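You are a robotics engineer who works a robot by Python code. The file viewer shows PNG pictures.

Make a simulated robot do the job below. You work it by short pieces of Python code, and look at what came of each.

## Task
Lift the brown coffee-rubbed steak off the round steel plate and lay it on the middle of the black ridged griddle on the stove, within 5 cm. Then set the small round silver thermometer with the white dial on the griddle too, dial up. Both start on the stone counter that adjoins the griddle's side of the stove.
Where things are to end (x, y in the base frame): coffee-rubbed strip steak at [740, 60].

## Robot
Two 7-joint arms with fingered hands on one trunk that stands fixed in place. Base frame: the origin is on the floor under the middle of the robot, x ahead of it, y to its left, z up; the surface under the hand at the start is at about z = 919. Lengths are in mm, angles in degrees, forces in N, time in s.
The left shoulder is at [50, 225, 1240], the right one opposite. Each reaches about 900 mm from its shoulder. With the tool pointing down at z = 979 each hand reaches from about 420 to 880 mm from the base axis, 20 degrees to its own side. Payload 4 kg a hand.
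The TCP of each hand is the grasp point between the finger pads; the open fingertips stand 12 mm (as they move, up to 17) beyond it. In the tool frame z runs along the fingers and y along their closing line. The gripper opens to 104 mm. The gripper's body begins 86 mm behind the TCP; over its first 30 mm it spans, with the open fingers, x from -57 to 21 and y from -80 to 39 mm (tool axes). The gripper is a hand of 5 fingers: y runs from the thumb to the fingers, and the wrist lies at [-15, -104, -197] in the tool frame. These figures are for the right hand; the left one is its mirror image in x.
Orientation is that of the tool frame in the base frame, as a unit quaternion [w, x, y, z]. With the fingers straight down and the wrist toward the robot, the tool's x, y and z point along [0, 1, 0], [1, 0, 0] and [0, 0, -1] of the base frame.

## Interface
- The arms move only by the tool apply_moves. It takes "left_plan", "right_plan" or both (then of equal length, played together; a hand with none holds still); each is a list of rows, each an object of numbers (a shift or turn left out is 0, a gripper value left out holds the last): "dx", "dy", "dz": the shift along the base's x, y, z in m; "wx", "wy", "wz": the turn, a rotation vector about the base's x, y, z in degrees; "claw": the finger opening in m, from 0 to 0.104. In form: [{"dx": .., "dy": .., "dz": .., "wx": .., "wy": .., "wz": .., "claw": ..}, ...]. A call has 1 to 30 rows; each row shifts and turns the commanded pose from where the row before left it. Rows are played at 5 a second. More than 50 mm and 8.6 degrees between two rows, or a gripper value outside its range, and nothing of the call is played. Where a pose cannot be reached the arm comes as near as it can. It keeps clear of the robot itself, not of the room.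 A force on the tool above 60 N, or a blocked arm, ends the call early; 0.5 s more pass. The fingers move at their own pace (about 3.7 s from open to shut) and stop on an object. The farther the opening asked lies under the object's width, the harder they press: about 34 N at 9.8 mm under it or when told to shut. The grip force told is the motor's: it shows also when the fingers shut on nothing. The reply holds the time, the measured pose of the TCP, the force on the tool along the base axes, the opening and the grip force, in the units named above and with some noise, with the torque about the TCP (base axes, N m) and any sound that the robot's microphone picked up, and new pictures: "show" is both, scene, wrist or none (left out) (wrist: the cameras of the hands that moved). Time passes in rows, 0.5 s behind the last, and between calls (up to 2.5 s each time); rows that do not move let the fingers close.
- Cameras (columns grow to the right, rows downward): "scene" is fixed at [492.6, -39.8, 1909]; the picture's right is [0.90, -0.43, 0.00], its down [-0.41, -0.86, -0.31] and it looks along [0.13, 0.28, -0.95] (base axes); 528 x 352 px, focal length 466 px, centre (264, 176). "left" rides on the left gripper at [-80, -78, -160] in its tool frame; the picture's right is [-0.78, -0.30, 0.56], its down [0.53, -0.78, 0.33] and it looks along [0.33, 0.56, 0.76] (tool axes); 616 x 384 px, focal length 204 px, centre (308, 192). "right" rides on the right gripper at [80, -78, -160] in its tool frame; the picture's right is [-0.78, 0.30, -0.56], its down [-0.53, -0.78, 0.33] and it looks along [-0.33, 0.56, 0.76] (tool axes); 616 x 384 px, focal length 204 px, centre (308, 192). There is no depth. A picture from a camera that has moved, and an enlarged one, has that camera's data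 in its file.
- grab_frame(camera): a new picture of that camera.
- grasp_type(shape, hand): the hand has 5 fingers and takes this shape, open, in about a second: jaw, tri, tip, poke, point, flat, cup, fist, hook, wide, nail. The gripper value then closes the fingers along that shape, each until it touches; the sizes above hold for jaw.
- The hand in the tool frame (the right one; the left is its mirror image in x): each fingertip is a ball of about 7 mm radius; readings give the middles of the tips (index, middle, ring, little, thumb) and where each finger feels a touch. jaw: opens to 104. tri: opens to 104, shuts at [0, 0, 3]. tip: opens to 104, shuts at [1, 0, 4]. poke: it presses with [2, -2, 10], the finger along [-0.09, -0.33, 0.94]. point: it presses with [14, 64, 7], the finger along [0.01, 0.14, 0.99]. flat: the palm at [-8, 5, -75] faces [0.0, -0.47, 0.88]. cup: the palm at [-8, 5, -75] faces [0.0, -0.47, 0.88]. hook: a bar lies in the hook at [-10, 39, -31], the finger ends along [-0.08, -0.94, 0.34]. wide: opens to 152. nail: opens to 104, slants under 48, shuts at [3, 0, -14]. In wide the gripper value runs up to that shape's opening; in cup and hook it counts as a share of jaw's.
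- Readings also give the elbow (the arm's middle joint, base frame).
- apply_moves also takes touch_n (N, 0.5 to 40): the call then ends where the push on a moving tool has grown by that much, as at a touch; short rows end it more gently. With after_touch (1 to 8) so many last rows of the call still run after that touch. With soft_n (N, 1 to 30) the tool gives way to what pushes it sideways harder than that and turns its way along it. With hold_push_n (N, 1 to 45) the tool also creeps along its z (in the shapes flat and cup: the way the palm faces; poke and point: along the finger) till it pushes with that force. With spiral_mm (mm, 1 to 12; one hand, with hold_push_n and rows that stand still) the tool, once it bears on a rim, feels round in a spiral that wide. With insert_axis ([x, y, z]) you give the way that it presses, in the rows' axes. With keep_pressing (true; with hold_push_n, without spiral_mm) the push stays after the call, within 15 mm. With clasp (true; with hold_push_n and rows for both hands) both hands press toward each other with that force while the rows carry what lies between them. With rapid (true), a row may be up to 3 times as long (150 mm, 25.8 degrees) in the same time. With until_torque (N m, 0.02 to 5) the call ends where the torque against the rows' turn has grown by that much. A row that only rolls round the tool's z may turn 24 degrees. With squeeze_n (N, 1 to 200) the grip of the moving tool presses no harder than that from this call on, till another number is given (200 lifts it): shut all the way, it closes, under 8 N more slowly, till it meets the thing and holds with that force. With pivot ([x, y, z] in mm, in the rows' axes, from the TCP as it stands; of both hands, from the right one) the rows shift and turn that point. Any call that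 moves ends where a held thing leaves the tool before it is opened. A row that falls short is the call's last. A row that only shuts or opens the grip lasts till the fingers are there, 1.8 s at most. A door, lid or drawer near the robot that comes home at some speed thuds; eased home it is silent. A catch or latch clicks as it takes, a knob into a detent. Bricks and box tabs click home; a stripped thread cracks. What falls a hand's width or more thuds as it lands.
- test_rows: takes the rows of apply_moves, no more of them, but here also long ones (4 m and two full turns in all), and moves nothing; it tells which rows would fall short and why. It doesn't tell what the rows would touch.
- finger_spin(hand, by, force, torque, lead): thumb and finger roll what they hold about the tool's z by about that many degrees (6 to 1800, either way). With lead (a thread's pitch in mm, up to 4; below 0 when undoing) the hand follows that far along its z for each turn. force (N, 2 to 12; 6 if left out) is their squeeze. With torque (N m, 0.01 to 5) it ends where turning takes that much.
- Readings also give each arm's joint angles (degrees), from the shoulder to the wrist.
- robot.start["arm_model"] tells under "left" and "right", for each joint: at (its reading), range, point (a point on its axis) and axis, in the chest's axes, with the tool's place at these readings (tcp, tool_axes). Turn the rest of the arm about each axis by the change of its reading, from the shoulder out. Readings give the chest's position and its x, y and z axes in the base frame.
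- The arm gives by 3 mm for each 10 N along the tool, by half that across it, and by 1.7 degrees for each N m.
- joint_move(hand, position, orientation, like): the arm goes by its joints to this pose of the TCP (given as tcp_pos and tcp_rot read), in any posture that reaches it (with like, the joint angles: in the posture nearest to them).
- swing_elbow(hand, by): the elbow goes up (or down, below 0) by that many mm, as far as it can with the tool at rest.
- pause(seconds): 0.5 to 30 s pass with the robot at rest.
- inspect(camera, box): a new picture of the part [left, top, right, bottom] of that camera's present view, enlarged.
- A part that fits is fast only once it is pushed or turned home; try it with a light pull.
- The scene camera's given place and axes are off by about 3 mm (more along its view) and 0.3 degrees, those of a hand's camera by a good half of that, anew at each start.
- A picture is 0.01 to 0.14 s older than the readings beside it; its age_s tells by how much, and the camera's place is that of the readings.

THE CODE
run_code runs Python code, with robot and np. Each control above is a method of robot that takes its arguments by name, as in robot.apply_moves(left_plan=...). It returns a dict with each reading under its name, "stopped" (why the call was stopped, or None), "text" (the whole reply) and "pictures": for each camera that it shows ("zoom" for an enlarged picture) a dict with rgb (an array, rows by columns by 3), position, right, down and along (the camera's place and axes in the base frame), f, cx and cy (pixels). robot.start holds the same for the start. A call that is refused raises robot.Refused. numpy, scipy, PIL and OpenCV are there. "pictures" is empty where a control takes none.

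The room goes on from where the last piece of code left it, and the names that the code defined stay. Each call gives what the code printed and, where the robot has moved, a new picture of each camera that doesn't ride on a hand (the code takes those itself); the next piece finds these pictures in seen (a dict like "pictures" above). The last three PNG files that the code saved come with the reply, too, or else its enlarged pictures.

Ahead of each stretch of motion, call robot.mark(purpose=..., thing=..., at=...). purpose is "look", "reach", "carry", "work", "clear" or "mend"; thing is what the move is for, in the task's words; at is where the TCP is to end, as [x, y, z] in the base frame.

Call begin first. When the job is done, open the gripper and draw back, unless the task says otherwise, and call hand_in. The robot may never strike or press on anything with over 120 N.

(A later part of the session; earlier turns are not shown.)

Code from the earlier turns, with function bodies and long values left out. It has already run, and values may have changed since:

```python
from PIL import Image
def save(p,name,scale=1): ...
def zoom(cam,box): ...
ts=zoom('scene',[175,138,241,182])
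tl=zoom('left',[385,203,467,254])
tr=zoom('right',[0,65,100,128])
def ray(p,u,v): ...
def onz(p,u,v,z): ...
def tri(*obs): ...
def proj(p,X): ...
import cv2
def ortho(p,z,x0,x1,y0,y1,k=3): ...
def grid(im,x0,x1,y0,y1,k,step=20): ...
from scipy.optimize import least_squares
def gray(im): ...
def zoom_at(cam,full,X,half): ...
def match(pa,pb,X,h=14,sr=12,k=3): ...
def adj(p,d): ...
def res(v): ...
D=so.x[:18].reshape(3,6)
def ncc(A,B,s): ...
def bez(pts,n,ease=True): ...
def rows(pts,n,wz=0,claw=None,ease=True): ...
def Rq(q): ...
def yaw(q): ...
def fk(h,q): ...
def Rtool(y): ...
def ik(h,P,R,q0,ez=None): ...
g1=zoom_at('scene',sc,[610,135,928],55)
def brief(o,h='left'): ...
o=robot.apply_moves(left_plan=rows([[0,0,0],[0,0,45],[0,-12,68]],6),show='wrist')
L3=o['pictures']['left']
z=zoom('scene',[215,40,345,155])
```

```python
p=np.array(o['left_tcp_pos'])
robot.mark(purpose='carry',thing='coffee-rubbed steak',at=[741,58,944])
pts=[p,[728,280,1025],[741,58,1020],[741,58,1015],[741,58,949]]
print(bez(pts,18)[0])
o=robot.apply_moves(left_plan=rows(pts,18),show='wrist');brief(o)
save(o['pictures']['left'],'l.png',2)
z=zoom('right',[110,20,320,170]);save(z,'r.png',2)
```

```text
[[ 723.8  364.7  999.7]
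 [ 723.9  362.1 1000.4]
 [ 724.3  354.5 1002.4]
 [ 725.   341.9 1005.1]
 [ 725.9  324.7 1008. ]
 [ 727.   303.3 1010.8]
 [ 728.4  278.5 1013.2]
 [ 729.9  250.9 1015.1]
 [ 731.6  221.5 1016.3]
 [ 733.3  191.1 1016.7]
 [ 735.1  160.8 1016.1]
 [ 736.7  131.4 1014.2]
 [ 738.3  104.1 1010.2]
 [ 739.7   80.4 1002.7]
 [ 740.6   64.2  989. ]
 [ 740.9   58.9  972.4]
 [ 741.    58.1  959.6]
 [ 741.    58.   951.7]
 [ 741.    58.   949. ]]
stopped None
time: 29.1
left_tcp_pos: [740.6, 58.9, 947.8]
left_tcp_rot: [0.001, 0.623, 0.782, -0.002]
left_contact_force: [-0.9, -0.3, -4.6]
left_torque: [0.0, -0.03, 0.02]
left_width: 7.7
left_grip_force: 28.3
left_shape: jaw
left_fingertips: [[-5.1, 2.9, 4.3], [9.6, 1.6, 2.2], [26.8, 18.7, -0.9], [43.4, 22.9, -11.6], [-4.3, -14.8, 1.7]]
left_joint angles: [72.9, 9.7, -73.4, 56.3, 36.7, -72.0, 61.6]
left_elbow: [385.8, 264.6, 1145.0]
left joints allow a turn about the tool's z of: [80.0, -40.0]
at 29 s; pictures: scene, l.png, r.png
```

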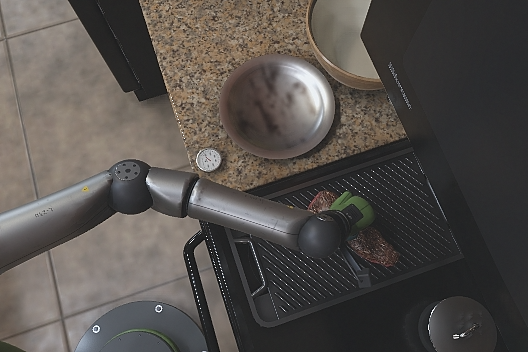

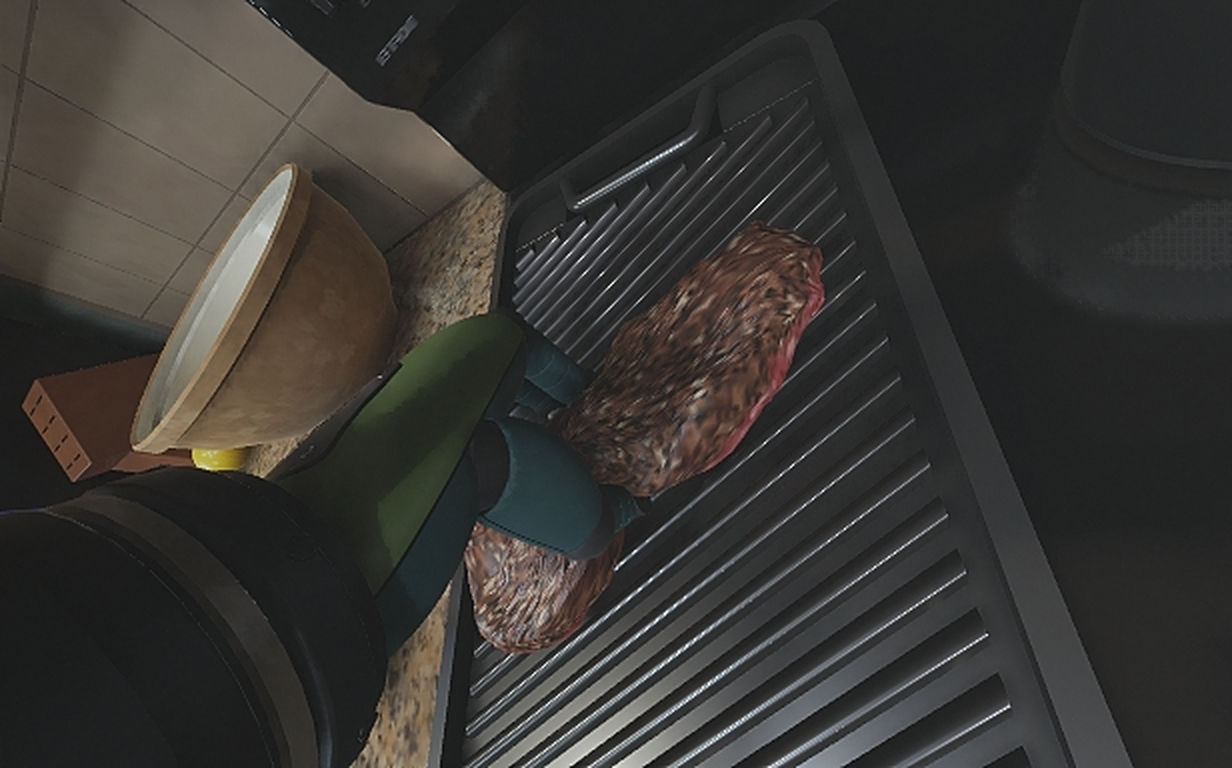

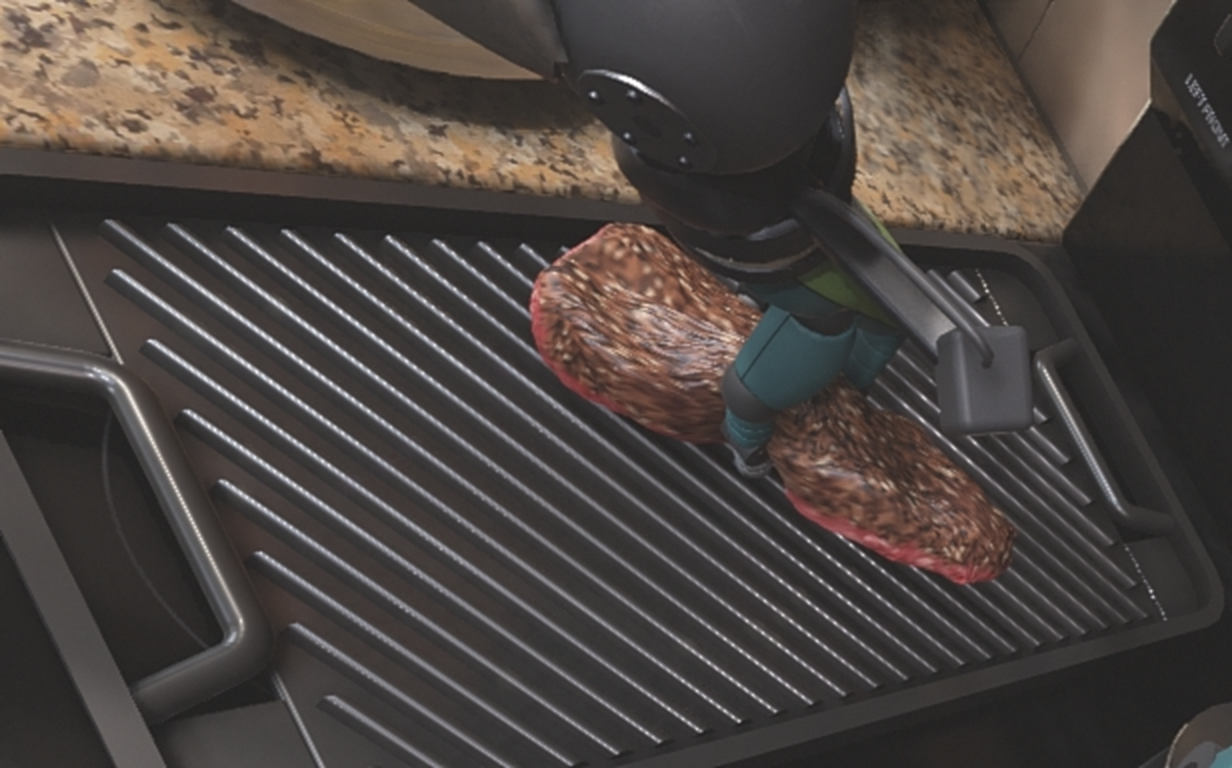

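```python
o=robot.apply_moves(left_plan=[{'dz':-0.002},{'dz':-0.0015}]);brief(o)
robot.mark(purpose='clear',thing='coffee-rubbed steak',at=[735,65,1005])
o=robot.apply_moves(left_plan=[{'claw':0.104}]+[{'dx':0}]*7,show='wrist');brief(o)
save(o['pictures']['left'],'l.png',2)
z=zoom('right',[110,20,320,170]);save(z,'r.png',2)
```

```text
stopped None
time: 29.8
left_tcp_pos: [741.3, 57.2, 945.3]
left_tcp_rot: [0.001, 0.624, 0.782, -0.002]
left_contact_force: [0.1, 0.0, -3.6]
left_torque: [0.03, -0.02, 0.0]
left_width: 7.7
left_grip_force: 27.3
left_shape: jaw
left_fingertips: [[-5.1, 2.9, 4.3], [9.6, 1.6, 2.2], [26.8, 18.7, -0.9], [43.4, 22.9, -11.6], [-4.3, -14.8, 1.7]]
left_joint angles: [72.7, 9.6, -73.5, 56.1, 36.5, -71.7, 61.7]
left_elbow: [382.8, 264.2, 1141.5]
left joints allow a turn about the tool's z of: [80.0, -40.0]
stopped None
time: 32.2
left_tcp_pos: [741.3, 57.3, 945.3]
left_tcp_rot: [0.0, 0.624, 0.782, -0.002]
left_contact_force: [-0.1, 0.5, 0.0]
left_mean force: [-0.95, -0.35, 0.23]
left_torque: [0.02, 0.02, -0.02]
left_width: 98.9
left_grip_force: 0.1
left_shape: jaw
left_fingertips: [[-5.7, 59.1, 2.5], [11.3, 60.0, 4.8], [28.0, 59.9, 0.2], [43.4, 56.4, -18.6], [-0.1, -59.8, 2.0]]
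left_joint angles: [72.7, 9.5, -73.5, 55.9, 36.6, -71.7, 61.6]
left_elbow: [382.8, 264.2, 1141.5]
left joints allow a turn about the tool's z of: [80.0, -40.0]
at 32 s; pictures: scene, l.png, r.png
```

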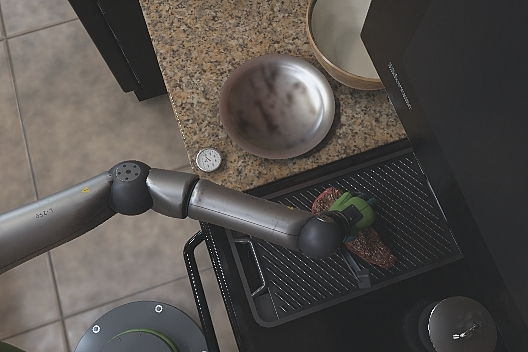

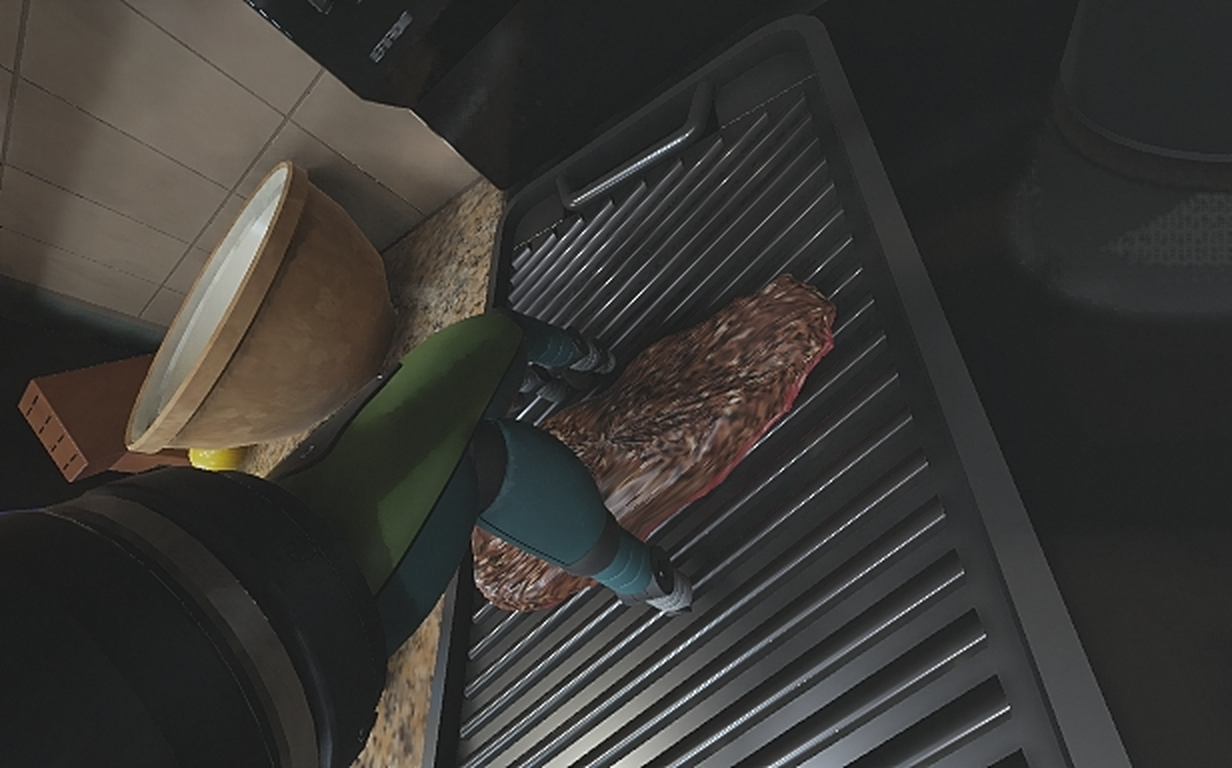

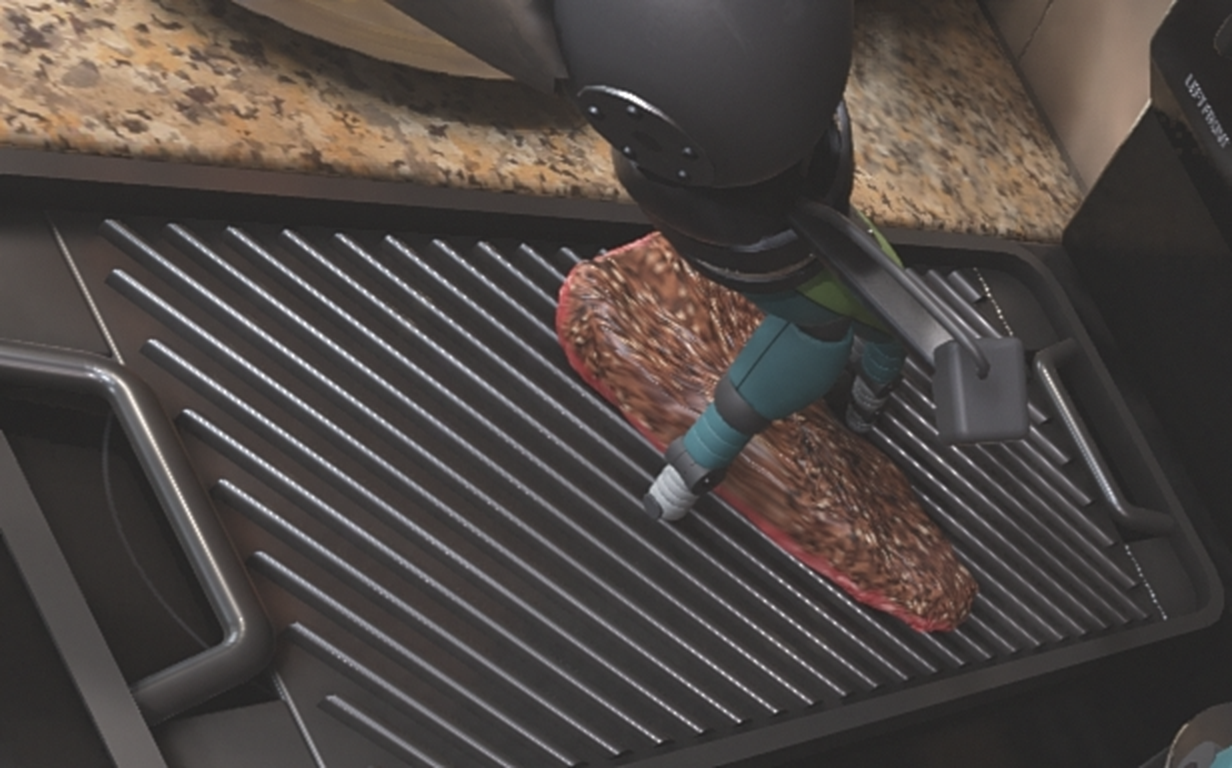

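```python
rim={0:(ts,[(343,345),(545,152),(752,345),(548,537),(400,213),(690,478),(400,483)]),
     1:(tl,[(346,360),(600,150),(877,400),(620,612),(430,538),(790,220)]),
     2:(tr,[(137,320),(430,148),(938,420),(640,588),(330,528),(800,240)])}
def f(v):
    return [np.linalg.norm(onz(adj(p,D[i]),u/2,w/2,v[2])[:2]-v[:2])-v[3] for i,(p,pp) in rim.items() for u,w in pp]
s_=least_squares(f,[533,332,931,27]);TH=s_.x;print(TH,np.abs(s_.fun).max())
assert np.linalg.norm(TH[:2]-[533,332])<5
tg=np.r_[TH[:2],932]-Rtool(13)[:,0]*1.5
p=np.array(o['left_tcp_pos'])
pts=[p,p+[0,0,85],p+[0,0,95],tg+[0,0,100],tg+[0,0,70],tg]
P,_=bez(pts,18);print(P)
lp=rows(pts,18)
for r_ in lp[7:]: r_['claw']=0.08
t=robot.test_rows(left_plan=lp)['text'];print(t);assert 'every row' in t
robot.mark(purpose='reach',thing='thermometer',at=[float(tg[0]),float(tg[1]),929.5])
o=robot.apply_moves(left_plan=lp,show='wrist');brief(o)
L5=o['pictures']['left'];save(L5,'l.png',2)
z=adj(zoom('left',[250,160,400,320]),D[1])
b=(470,600,270,400);k=6
im=grid(ortho(z,TH[2],*b,k),*b,k,10)
T=np.array(o['left_tcp_pos'])+Rq(o['left_tcp_rot']).apply(o['left_fingertips']);print(T)
for t in T: cv2.circle(im,(int((b[3]-t[1])*k),int((b[1]-t[0])*k)),7*k,(0,255,0),1)
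cv2.circle(im,(int((b[3]-TH[1])*k),int((b[1]-TH[0])*k)),int(TH[3]*k),(255,0,0),1)
Image.fromarray(im).save('a.png')
```

```text
[534.5 333.1 931.8  28.6] 0.43027389146192974
[[ 741.3   57.3  945.3]
 [ 741.3   57.3  948.6]
 [ 741.2   57.4  958.6]
 [ 740.4   58.5  974.7]
 [ 735.4   65.1  994.8]
 [ 722.4   82.4 1010.7]
 [ 704.3  106.4 1019.4]
 [ 683.6  134.  1023.6]
 [ 661.4  163.6 1024.9]
 [ 638.4  194.1 1023.8]
 [ 615.5  224.5 1020.7]
 [ 593.5  253.7 1015.4]
 [ 573.2  280.8 1007.6]
 [ 555.5  304.2  996.4]
 [ 542.5  321.6  980.5]
 [ 536.3  329.7  961.3]
 [ 535.   331.5  945.3]
 [ 534.9  331.6  935.3]
 [ 534.9  331.6  932. ]]
every row is in reach
left fingertips at the last pose, as now bent (base frame): [[593.0, 340.0, 928.0], [589.0, 356.0, 927.0], [586.0, 373.0, 931.0], [579.0, 387.0, 950.0], [475.0, 319.0, 929.0]]
stopped None
time: 36.2
left_tcp_pos: [534.5, 333.0, 930.8]
left_tcp_rot: [0.0, 0.624, 0.782, -0.002]
left_contact_force: [0.4, 0.4, 0.4]
left_torque: [0.01, 0.0, 0.02]
left_width: 80.5
left_grip_force: 0.1
left_shape: jaw
left_fingertips: [[-6.3, 46.6, 4.3], [10.6, 46.6, 4.0], [27.3, 48.0, 0.4], [42.2, 48.0, -15.6], [0.2, -48.0, 3.0]]
left_joint angles: [55.8, 67.1, -68.5, 113.3, 41.1, -67.2, 65.4]
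left_elbow: [179.2, 536.7, 1160.8]
left joints allow a turn about the tool's z of: [210.0, -120.0]
[[581.3 337.2 926.4]
 [577.6 353.7 926.6]
 [575.2 370.3 930.2]
 [572.  384.8 946.1]
 [487.6 322.5 927.9]]
at 36 s; pictures: scene, l.png, a.png
```

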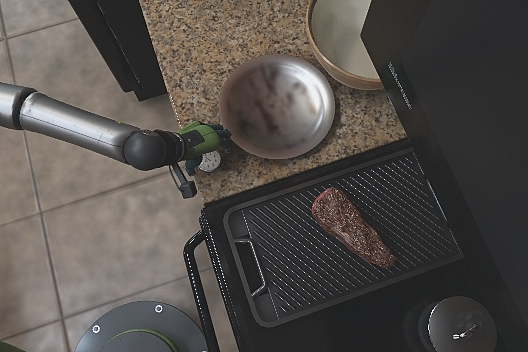

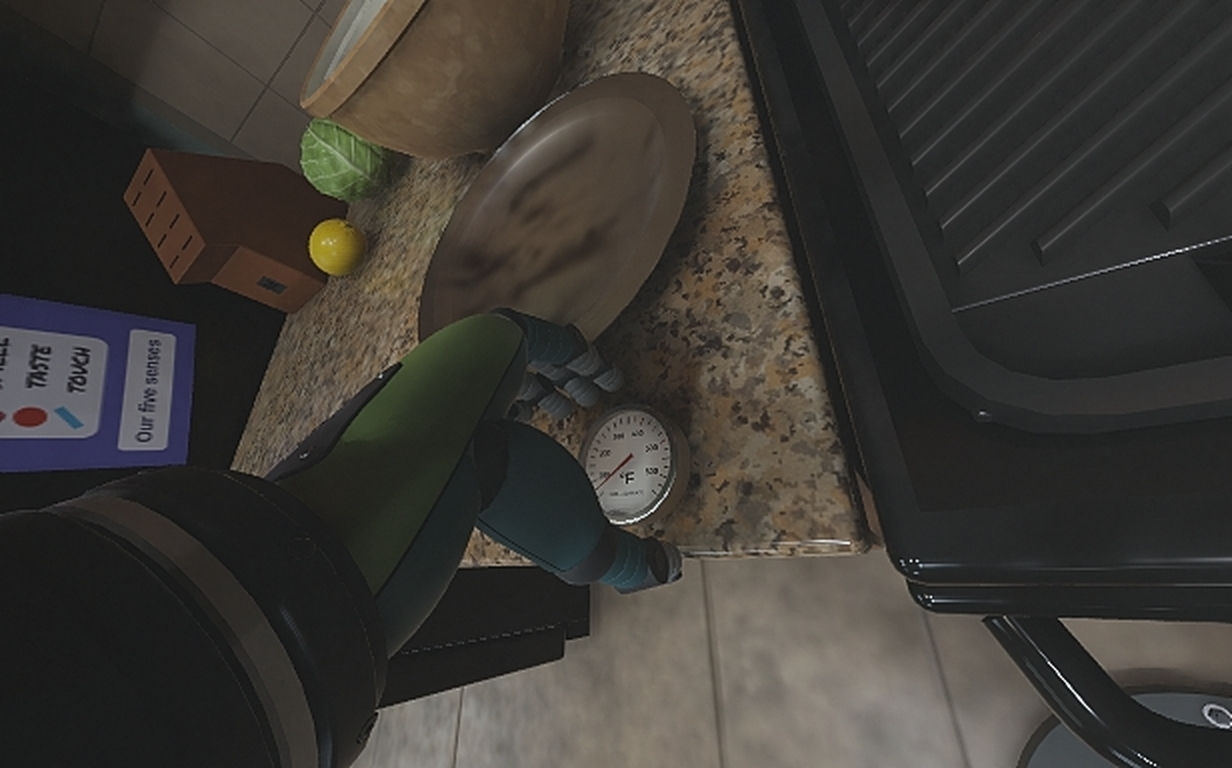

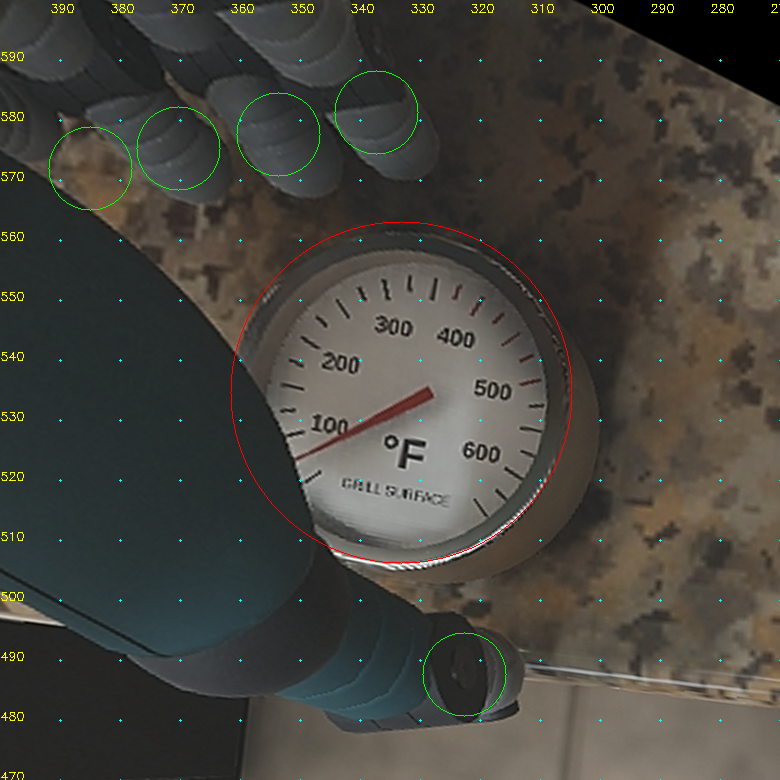

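```python
o=robot.apply_moves(left_plan=[{'dz':-0.002,'dx':-0.0005,'claw':0.044}]+[{'dx':0}]*3,squeeze_n=12);brief(o)
z=zoom('left',[250,160,400,320]);save(z,'l.png',2);ZG=z
g=adj(zoom('scene',[225,150,470,330]),D[0])
b=(480,900,-100,220);k=2.5
Image.fromarray(grid(np.clip(255*(ortho(g,945,*b,k)/255.)**0.7,0,255).astype(np.uint8),*b,k)).save('a.png')
```

```text
stopped None
time: 37.5
left_tcp_pos: [533.0, 332.6, 929.7]
left_tcp_rot: [0.0, 0.624, 0.782, -0.002]
left_contact_force: [-0.4, -0.5, -1.1]
left_mean force: [-0.03, -0.07, -0.02]
left_torque: [0.0, -0.01, 0.0]
left_width: 50.7
left_grip_force: 12.0
left_shape: jaw
left_fingertips: [[-5.6, 32.5, 4.6], [10.6, 33.7, 4.3], [26.9, 29.6, -0.1], [43.5, 29.8, -11.7], [0.0, -32.6, 2.4]]
left_touch: [[-4.9, 29.0, 3.6], [8.7, 29.2, 2.9], -, -, [0.4, -27.5, 3.8]]
left_joint angles: [55.6, 67.2, -68.6, 113.4, 40.8, -67.1, 65.7]
left_elbow: [178.5, 541.7, 1161.6]
left joints allow a turn about the tool's z of: [210.0, -120.0]
at 37 s; pictures: scene, l.png, a.png
```

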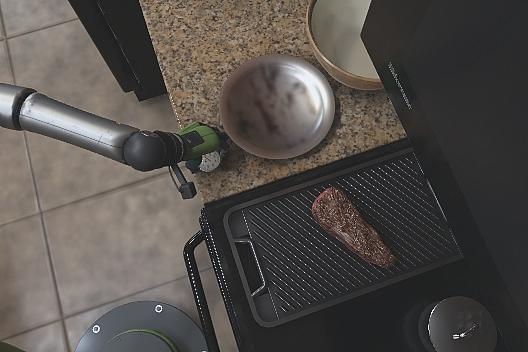

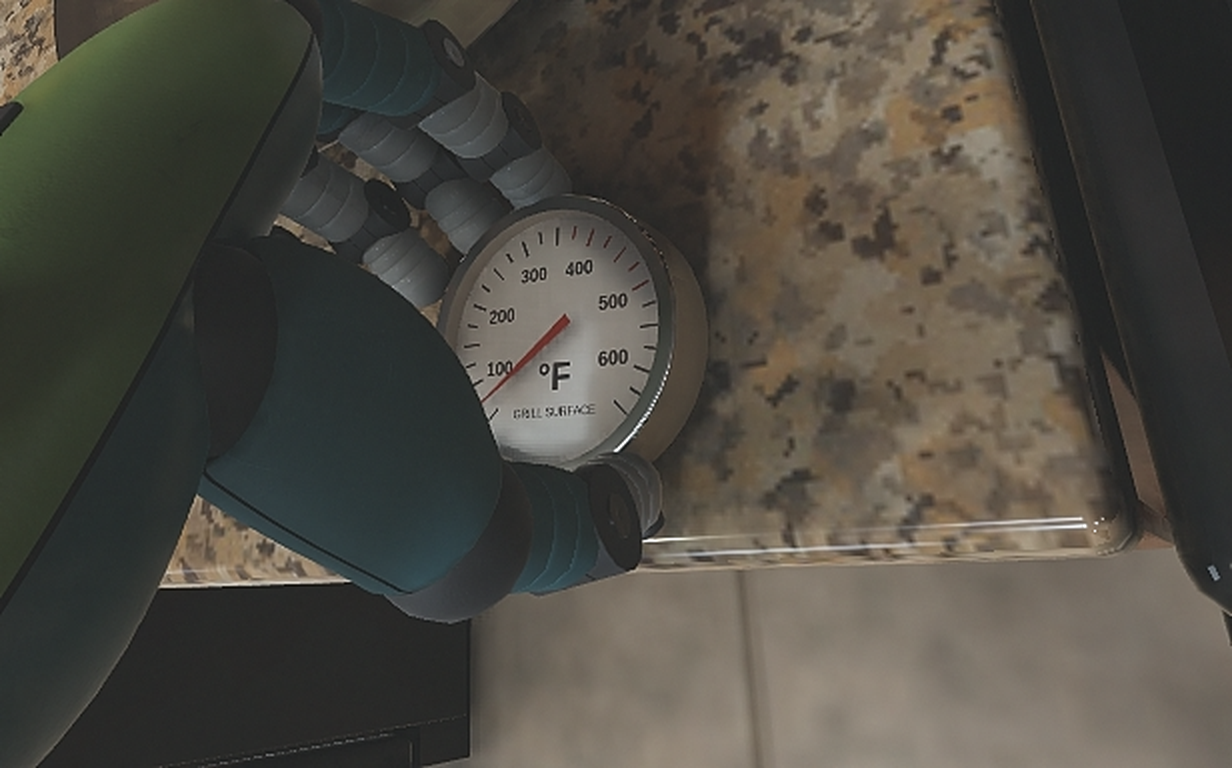

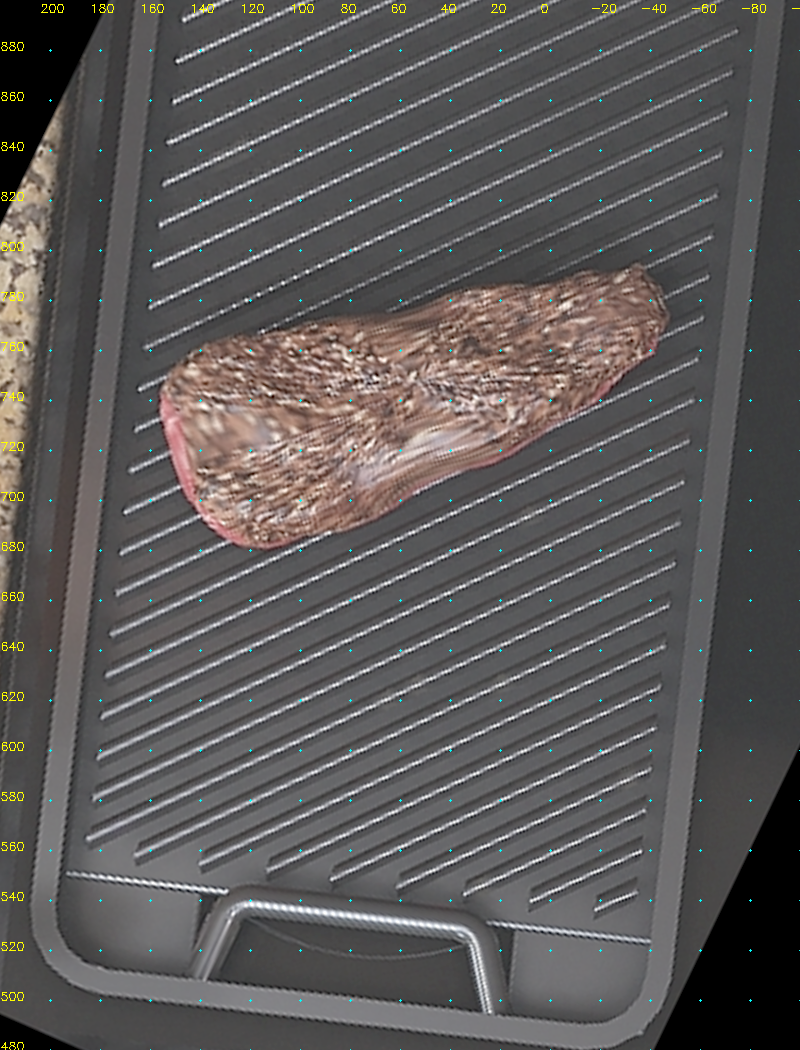

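```python
p=np.array(o['left_tcp_pos']);tg=np.array([611,85,949.])
pts=[p,p+[0,0,65],p+[0,0,70],tg+[0,0,45],tg+[0,0,35],tg]
print(bez(pts,15)[0]);lp=rows(pts,15)
t=robot.test_rows(left_plan=lp+[{'dz':-0.012}])['text'];assert 'every row' in t,t
robot.mark(purpose='carry',thing='thermometer',at=[611,85,944])
o=robot.apply_moves(left_plan=lp);brief(o)
if o['stopped'] is None and o['left_width']>47:
    o=robot.apply_moves(left_plan=[{'dz':-0.0013}]*10,touch_n=2.5);brief(o)
z=zoom('left',[250,160,400,320]);save(z,'l.png',2)
z=zoom('right',[90,40,260,170]);save(z,'r.png',2)
```

```text
[[533.  332.6 929.7]
 [533.  332.6 933.2]
 [533.1 332.4 943.4]
 [534.  329.6 959.5]
 [538.2 316.  975.8]
 [545.8 292.1 984.8]
 [554.7 263.6 989.2]
 [564.4 232.9 990.8]
 [574.3 201.4 990.7]
 [584.  170.6 989.2]
 [593.1 141.9 986.2]
 [601.  116.9 981.5]
 [607.2  97.  974.2]
 [610.5  86.4 962.5]
 [611.   85.  952.5]
 [611.   85.  949. ]]
stopped None
time: 40.7
left_tcp_pos: [611.1, 82.0, 948.9]
left_tcp_rot: [0.001, 0.624, 0.782, -0.002]
left_contact_force: [0.0, 0.2, 3.3]
left_torque: [0.02, -0.05, 0.03]
left_width: 49.2
left_grip_force: 12.0
left_shape: jaw
left_fingertips: [[-5.6, 32.5, 4.6], [10.1, 33.5, 3.7], [26.4, 26.3, 0.2], [42.8, 28.1, -11.4], [0.0, -32.6, 2.4]]
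left_touch: [[-4.9, 28.0, 4.6], [10.5, 27.3, 3.6], -, -, [0.1, -28.4, 4.1]]
left_joint angles: [66.4, 26.4, -74.0, 94.9, 33.5, -87.5, 76.1]
left_elbow: [345.3, 362.2, 1116.1]
left joints allow a turn about the tool's z of: [170.0, -130.0]
stopped stopped in row 4 (left hand): the force on the tool changed by as much as was asked; the commanded pose now lies on the row's line, as far along as the tool got
time: 42.0
left_tcp_pos: [612.7, 82.7, 949.1]
left_tcp_rot: [0.002, 0.623, 0.782, 0.0]
left_contact_force: [0.3, 0.2, 1.0]
left_torque: [0.0, 0.0, -0.02]
left_width: 49.2
left_grip_force: 12.5
left_shape: jaw
left_fingertips: [[-6.4, 31.8, 3.9], [10.1, 33.5, 3.7], [26.4, 26.3, 0.2], [42.8, 28.1, -11.4], [-0.1, -33.6, 3.3]]
left_touch: [[-5.5, 27.9, 3.9], [9.7, 28.0, 3.7], -, -, [1.7, -28.3, 2.4]]
left_joint angles: [66.3, 26.5, -73.9, 95.1, 33.2, -87.4, 76.1]
left_elbow: [344.3, 364.3, 1114.9]
left joints allow a turn about the tool's z of: [170.0, -130.0]
stopped in row 4 (left hand): the force on the tool changed by as much as was asked; the commanded pose now lies on the row's line, as far along as the tool got
at 42 s; pictures: scene, l.png, r.png
```

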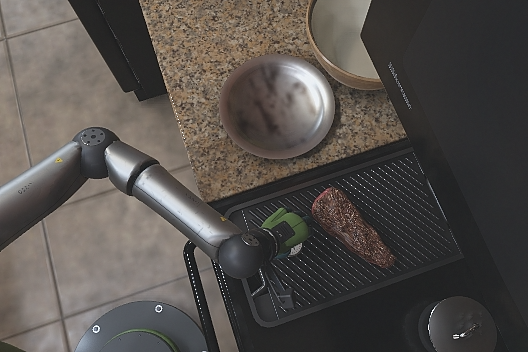

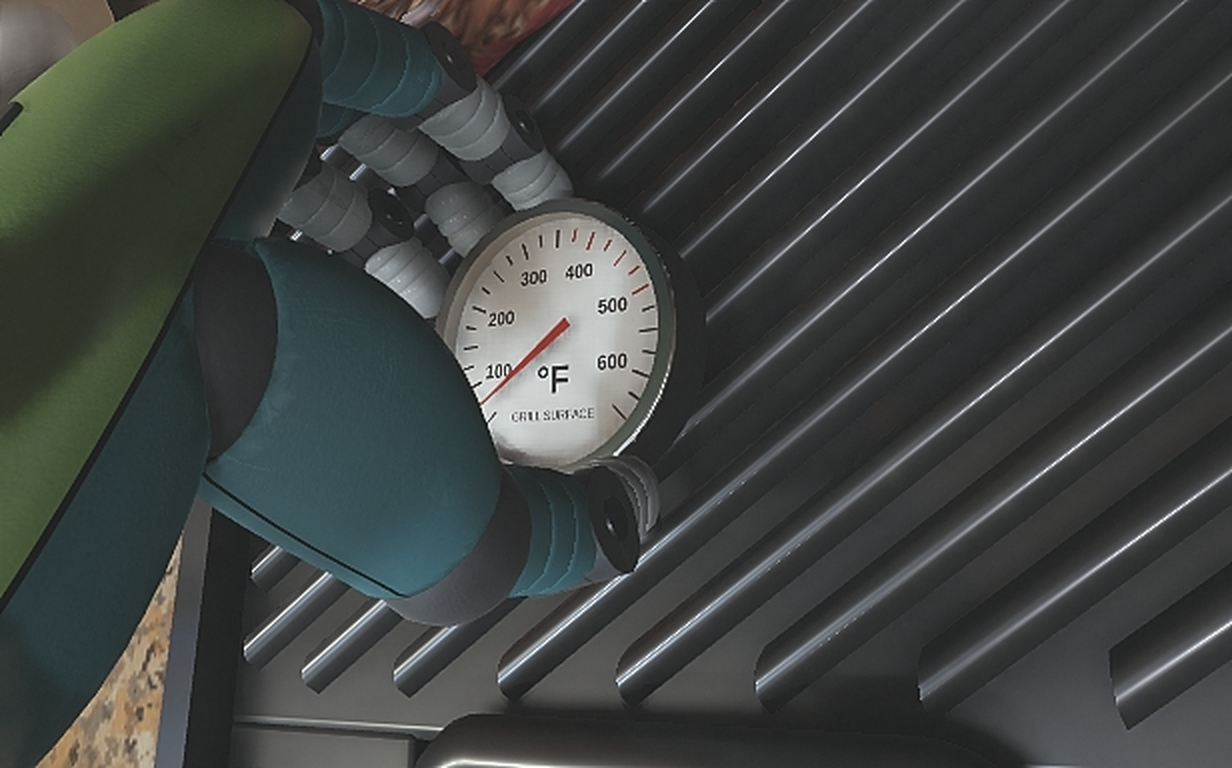

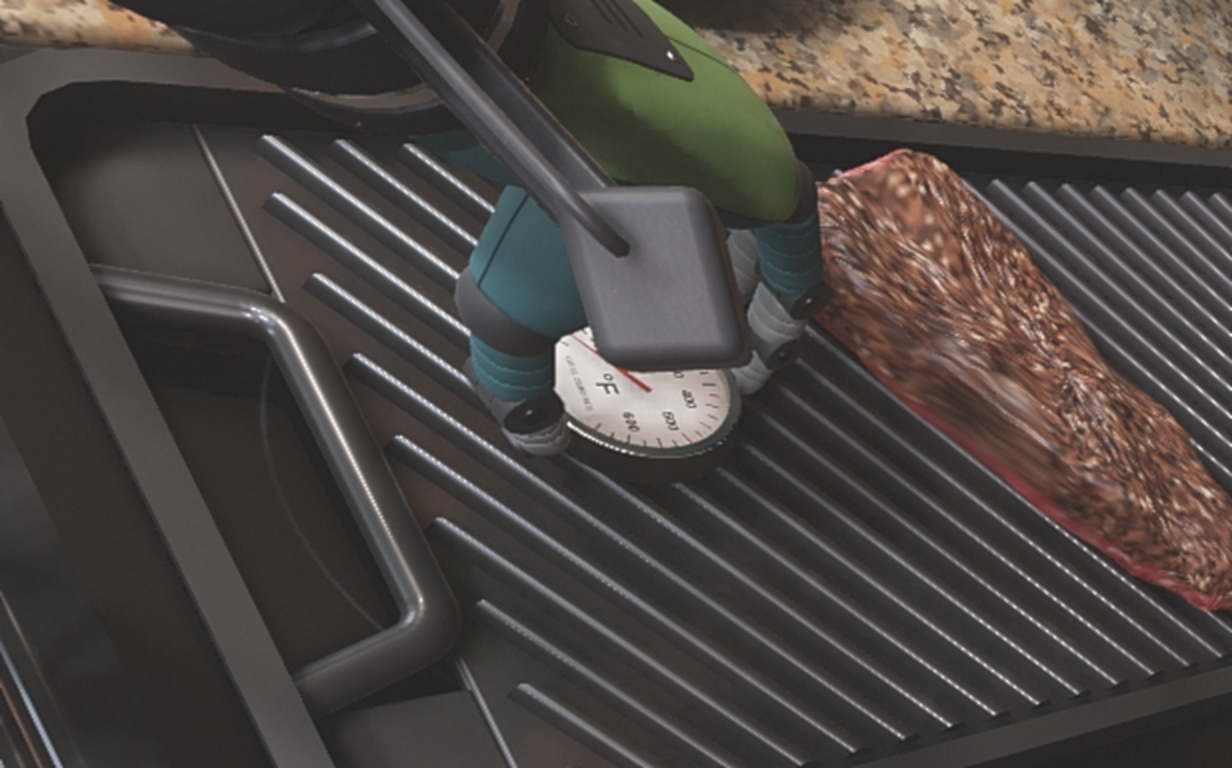

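```python
zr_=adj(z,D[2]);zl_=adj(zoom('left',[250,160,400,320]),D[1])
Lp=[(246,645),(305,672),(397,672),(502,675),(620,678),(760,683),(922,688),(1116,690)]
Rp=[(266,137),(272,195),(314,275),(355,355),(396,437),(439,519),(482,601),(523,685)]
for i,a_ in enumerate(Lp):
    c=[tri((zl_,a_[0]/2,a_[1]/2),(zr_,b_[0]/2,b_[1]/2)) for b_ in Rp]
    print(i,[(j,x) for j,x in enumerate(c) if 915<x[0][2]<950])
print('needle',tri((zl_,567/2,321/2),(zr_,647/2,389/2)))
```

```text
0 [(0, (array([568.3, 199.8, 920.7]), [1.0, 1.0])), (1, (array([562.3, 175.2, 934.7]), [8.3, 8.3]))]
1 [(0, (array([561.9, 180.7, 930.1]), [6.8, 6.8])), (1, (array([560.5, 180.5, 919.9]), [0.8, 0.8]))]
2 [(1, (array([557.4, 161.5, 925.4]), [9.9, 9.9])), (2, (array([557.9, 153.7, 918.6]), [0.4, 0.4])), (3, (array([553.6, 120.2, 942.8]), [10.6, 10.6]))]
3 [(2, (array([551.4, 117.7, 946.5]), [10.2, 10.2])), (3, (array([554.6, 124.9, 919.7]), [0.0, 0.0])), (4, (array([553.1, 107.4, 924.8]), [11.4, 11.4]))]
4 [(4, (array([551.3,  96.8, 920.2]), [0.1, 0.1])), (6, (array([549. ,  63.8, 929.6]), [24.1, 24.1]))]
5 [(5, (array([547.8,  67.1, 923.5]), [0.2, 0.2]))]
6 [(6, (array([544.6,  39. , 925.3]), [0.0, 0.0]))]
7 [(7, (array([541.6,  11.6, 924.7]), [0.3, 0.3]))]
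needle (array([617.6,  88.8, 936. ]), [0.5, 0.5])
at 42 s; pictures: 111_zoom.png
```

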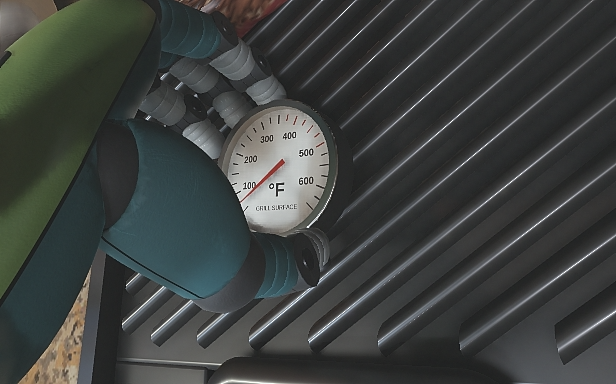

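```python
g1a=adj(g1,D[0])
for a_,X in zip(Lp[:5],[(565.5,189.3),(559,170),(556,143.3),(553,116.3),(550,89.5)]):
    print(tri((zl_,a_[0]/2,a_[1]/2),(g1a,*proj(g1a,[*X,928]))))
```

```text
(array([566.5, 188.3, 932. ]), [1.3, 1.3])
(array([559.5, 169.1, 932.1]), [0.8, 0.8])
(array([556.7, 142.6, 932. ]), [1.0, 1.0])
(array([553.6, 115.6, 932.4]), [0.9, 0.9])
(array([550.6,  88.8, 933.8]), [0.9, 0.9])
at 42 s; pictures: none, as the robot has not moved
```

```python
p=np.array(o['left_tcp_pos']);tg=np.array([545,230,1090.])
robot.mark(purpose='clear',thing='thermometer',at=tg.tolist())
lp=rows([p,p+[0,0,75],p+[0,0,110],tg],11)
t=robot.test_rows(left_plan=lp)['text'];assert 'every row' in t,t
o=robot.apply_moves(left_plan=[{'claw':0.074},{'dx':0}]+lp,show='wrist');brief(o)
g=zoom('scene',[225,150,470,330]);save(g,'s.png',2)
z=zoom('right',[90,40,300,170]);save(z,'r.png',2)
b=(480,900,-100,220);k=2.5
Image.fromarray(grid(np.clip(255*(ortho(adj(g,D[0]),948,*b,k)/255.)**0.7,0,255).astype(np.uint8),*b,k)).save('a.png')
```

```text
stopped None
time: 45.7
left_tcp_pos: [542.7, 232.2, 1088.4]
left_tcp_rot: [0.0, 0.623, 0.782, 0.0]
left_contact_force: [0.7, -0.1, 0.5]
left_torque: [0.0, 0.03, 0.0]
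left_width: 73.8
left_grip_force: 0.1
left_shape: jaw
left_fingertips: [[-5.8, 44.4, 3.8], [11.2, 43.9, 4.0], [27.7, 43.4, 0.2], [42.5, 42.8, -13.1], [0.5, -45.3, 2.6]]
left_joint angles: [72.5, 51.8, -60.2, 116.8, 51.6, -96.1, 66.6]
left_elbow: [274.2, 488.4, 1181.5]
left joints allow a turn about the tool's z of: [220.0, -130.0]
at 46 s; pictures: scene, s.png, r.png, a.png
```

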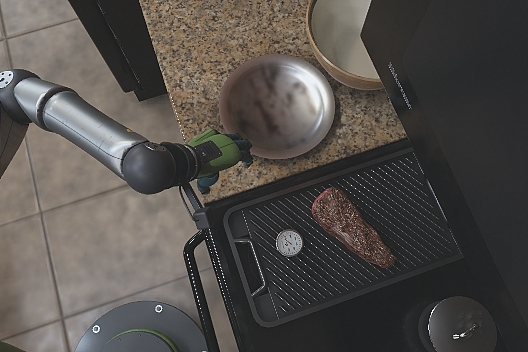

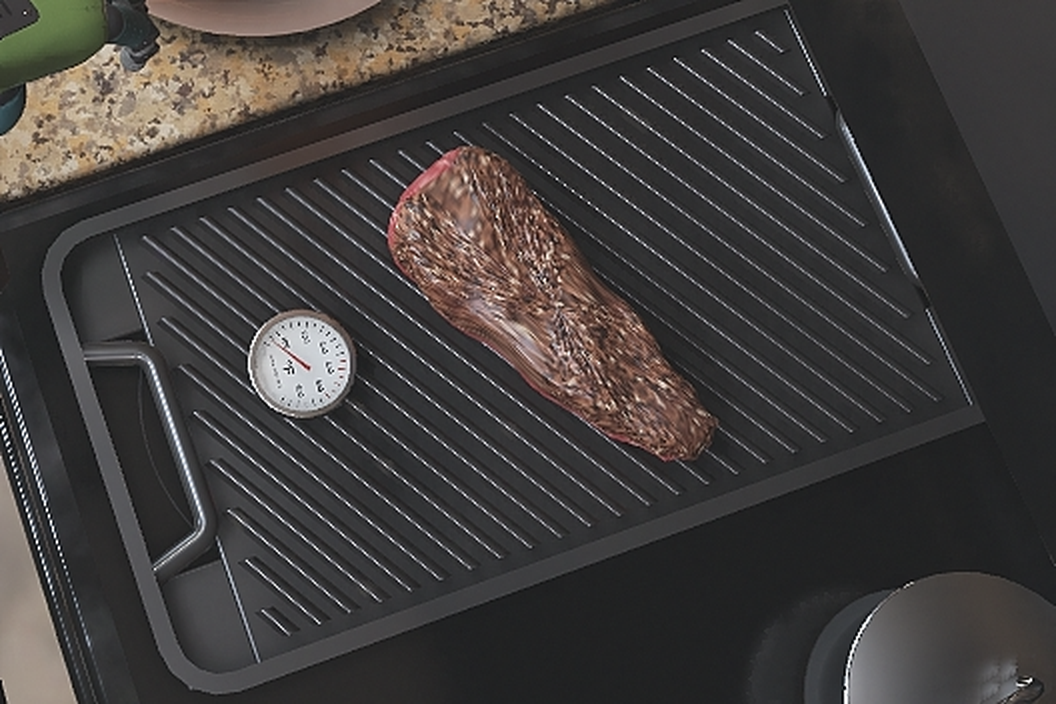

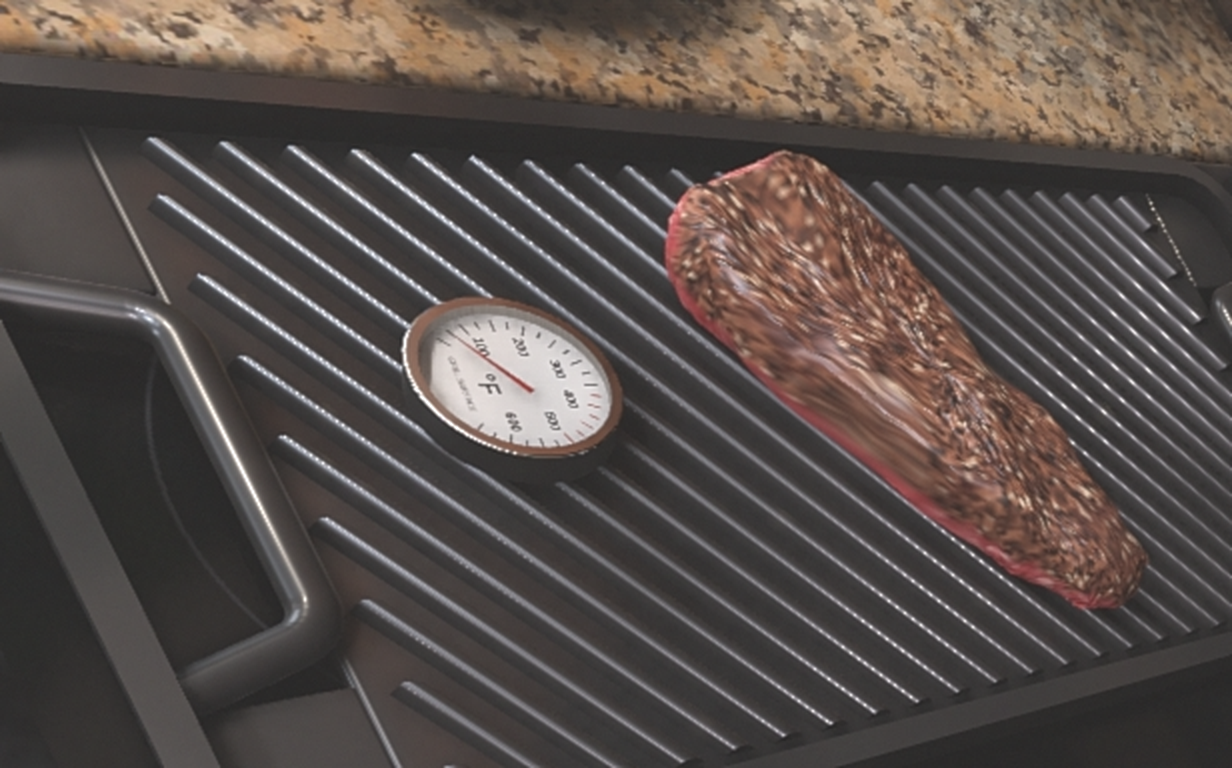

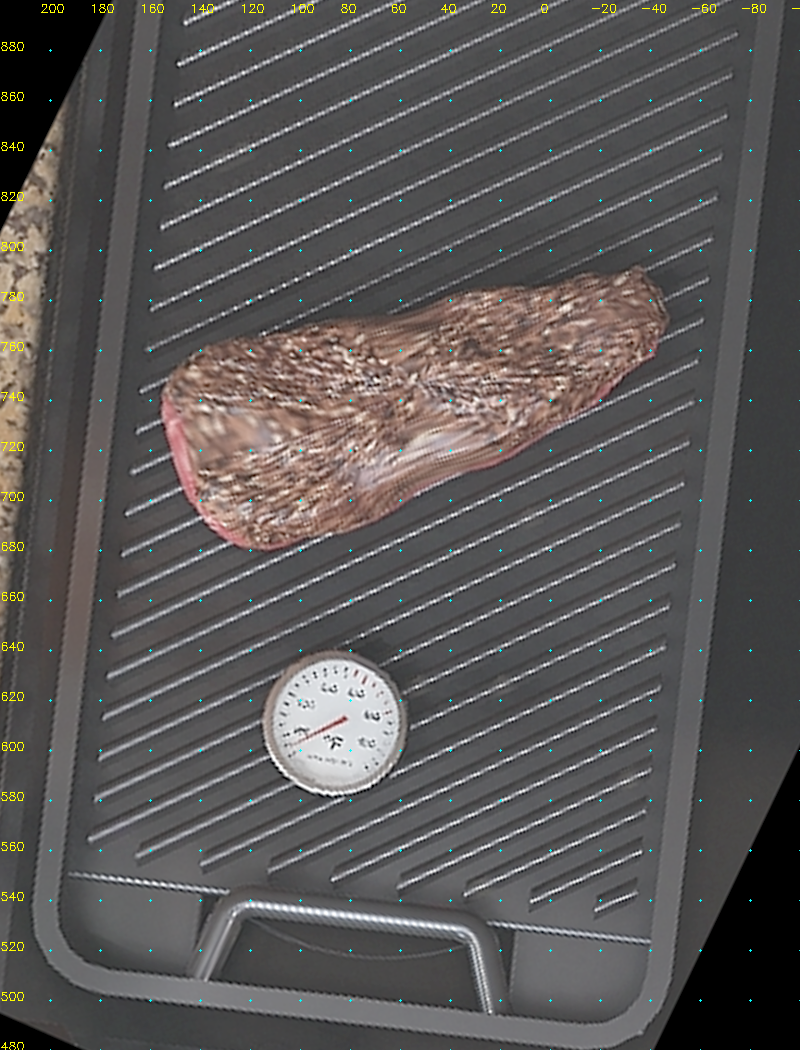

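Request:
hand_in()

```text
Handed in.
```

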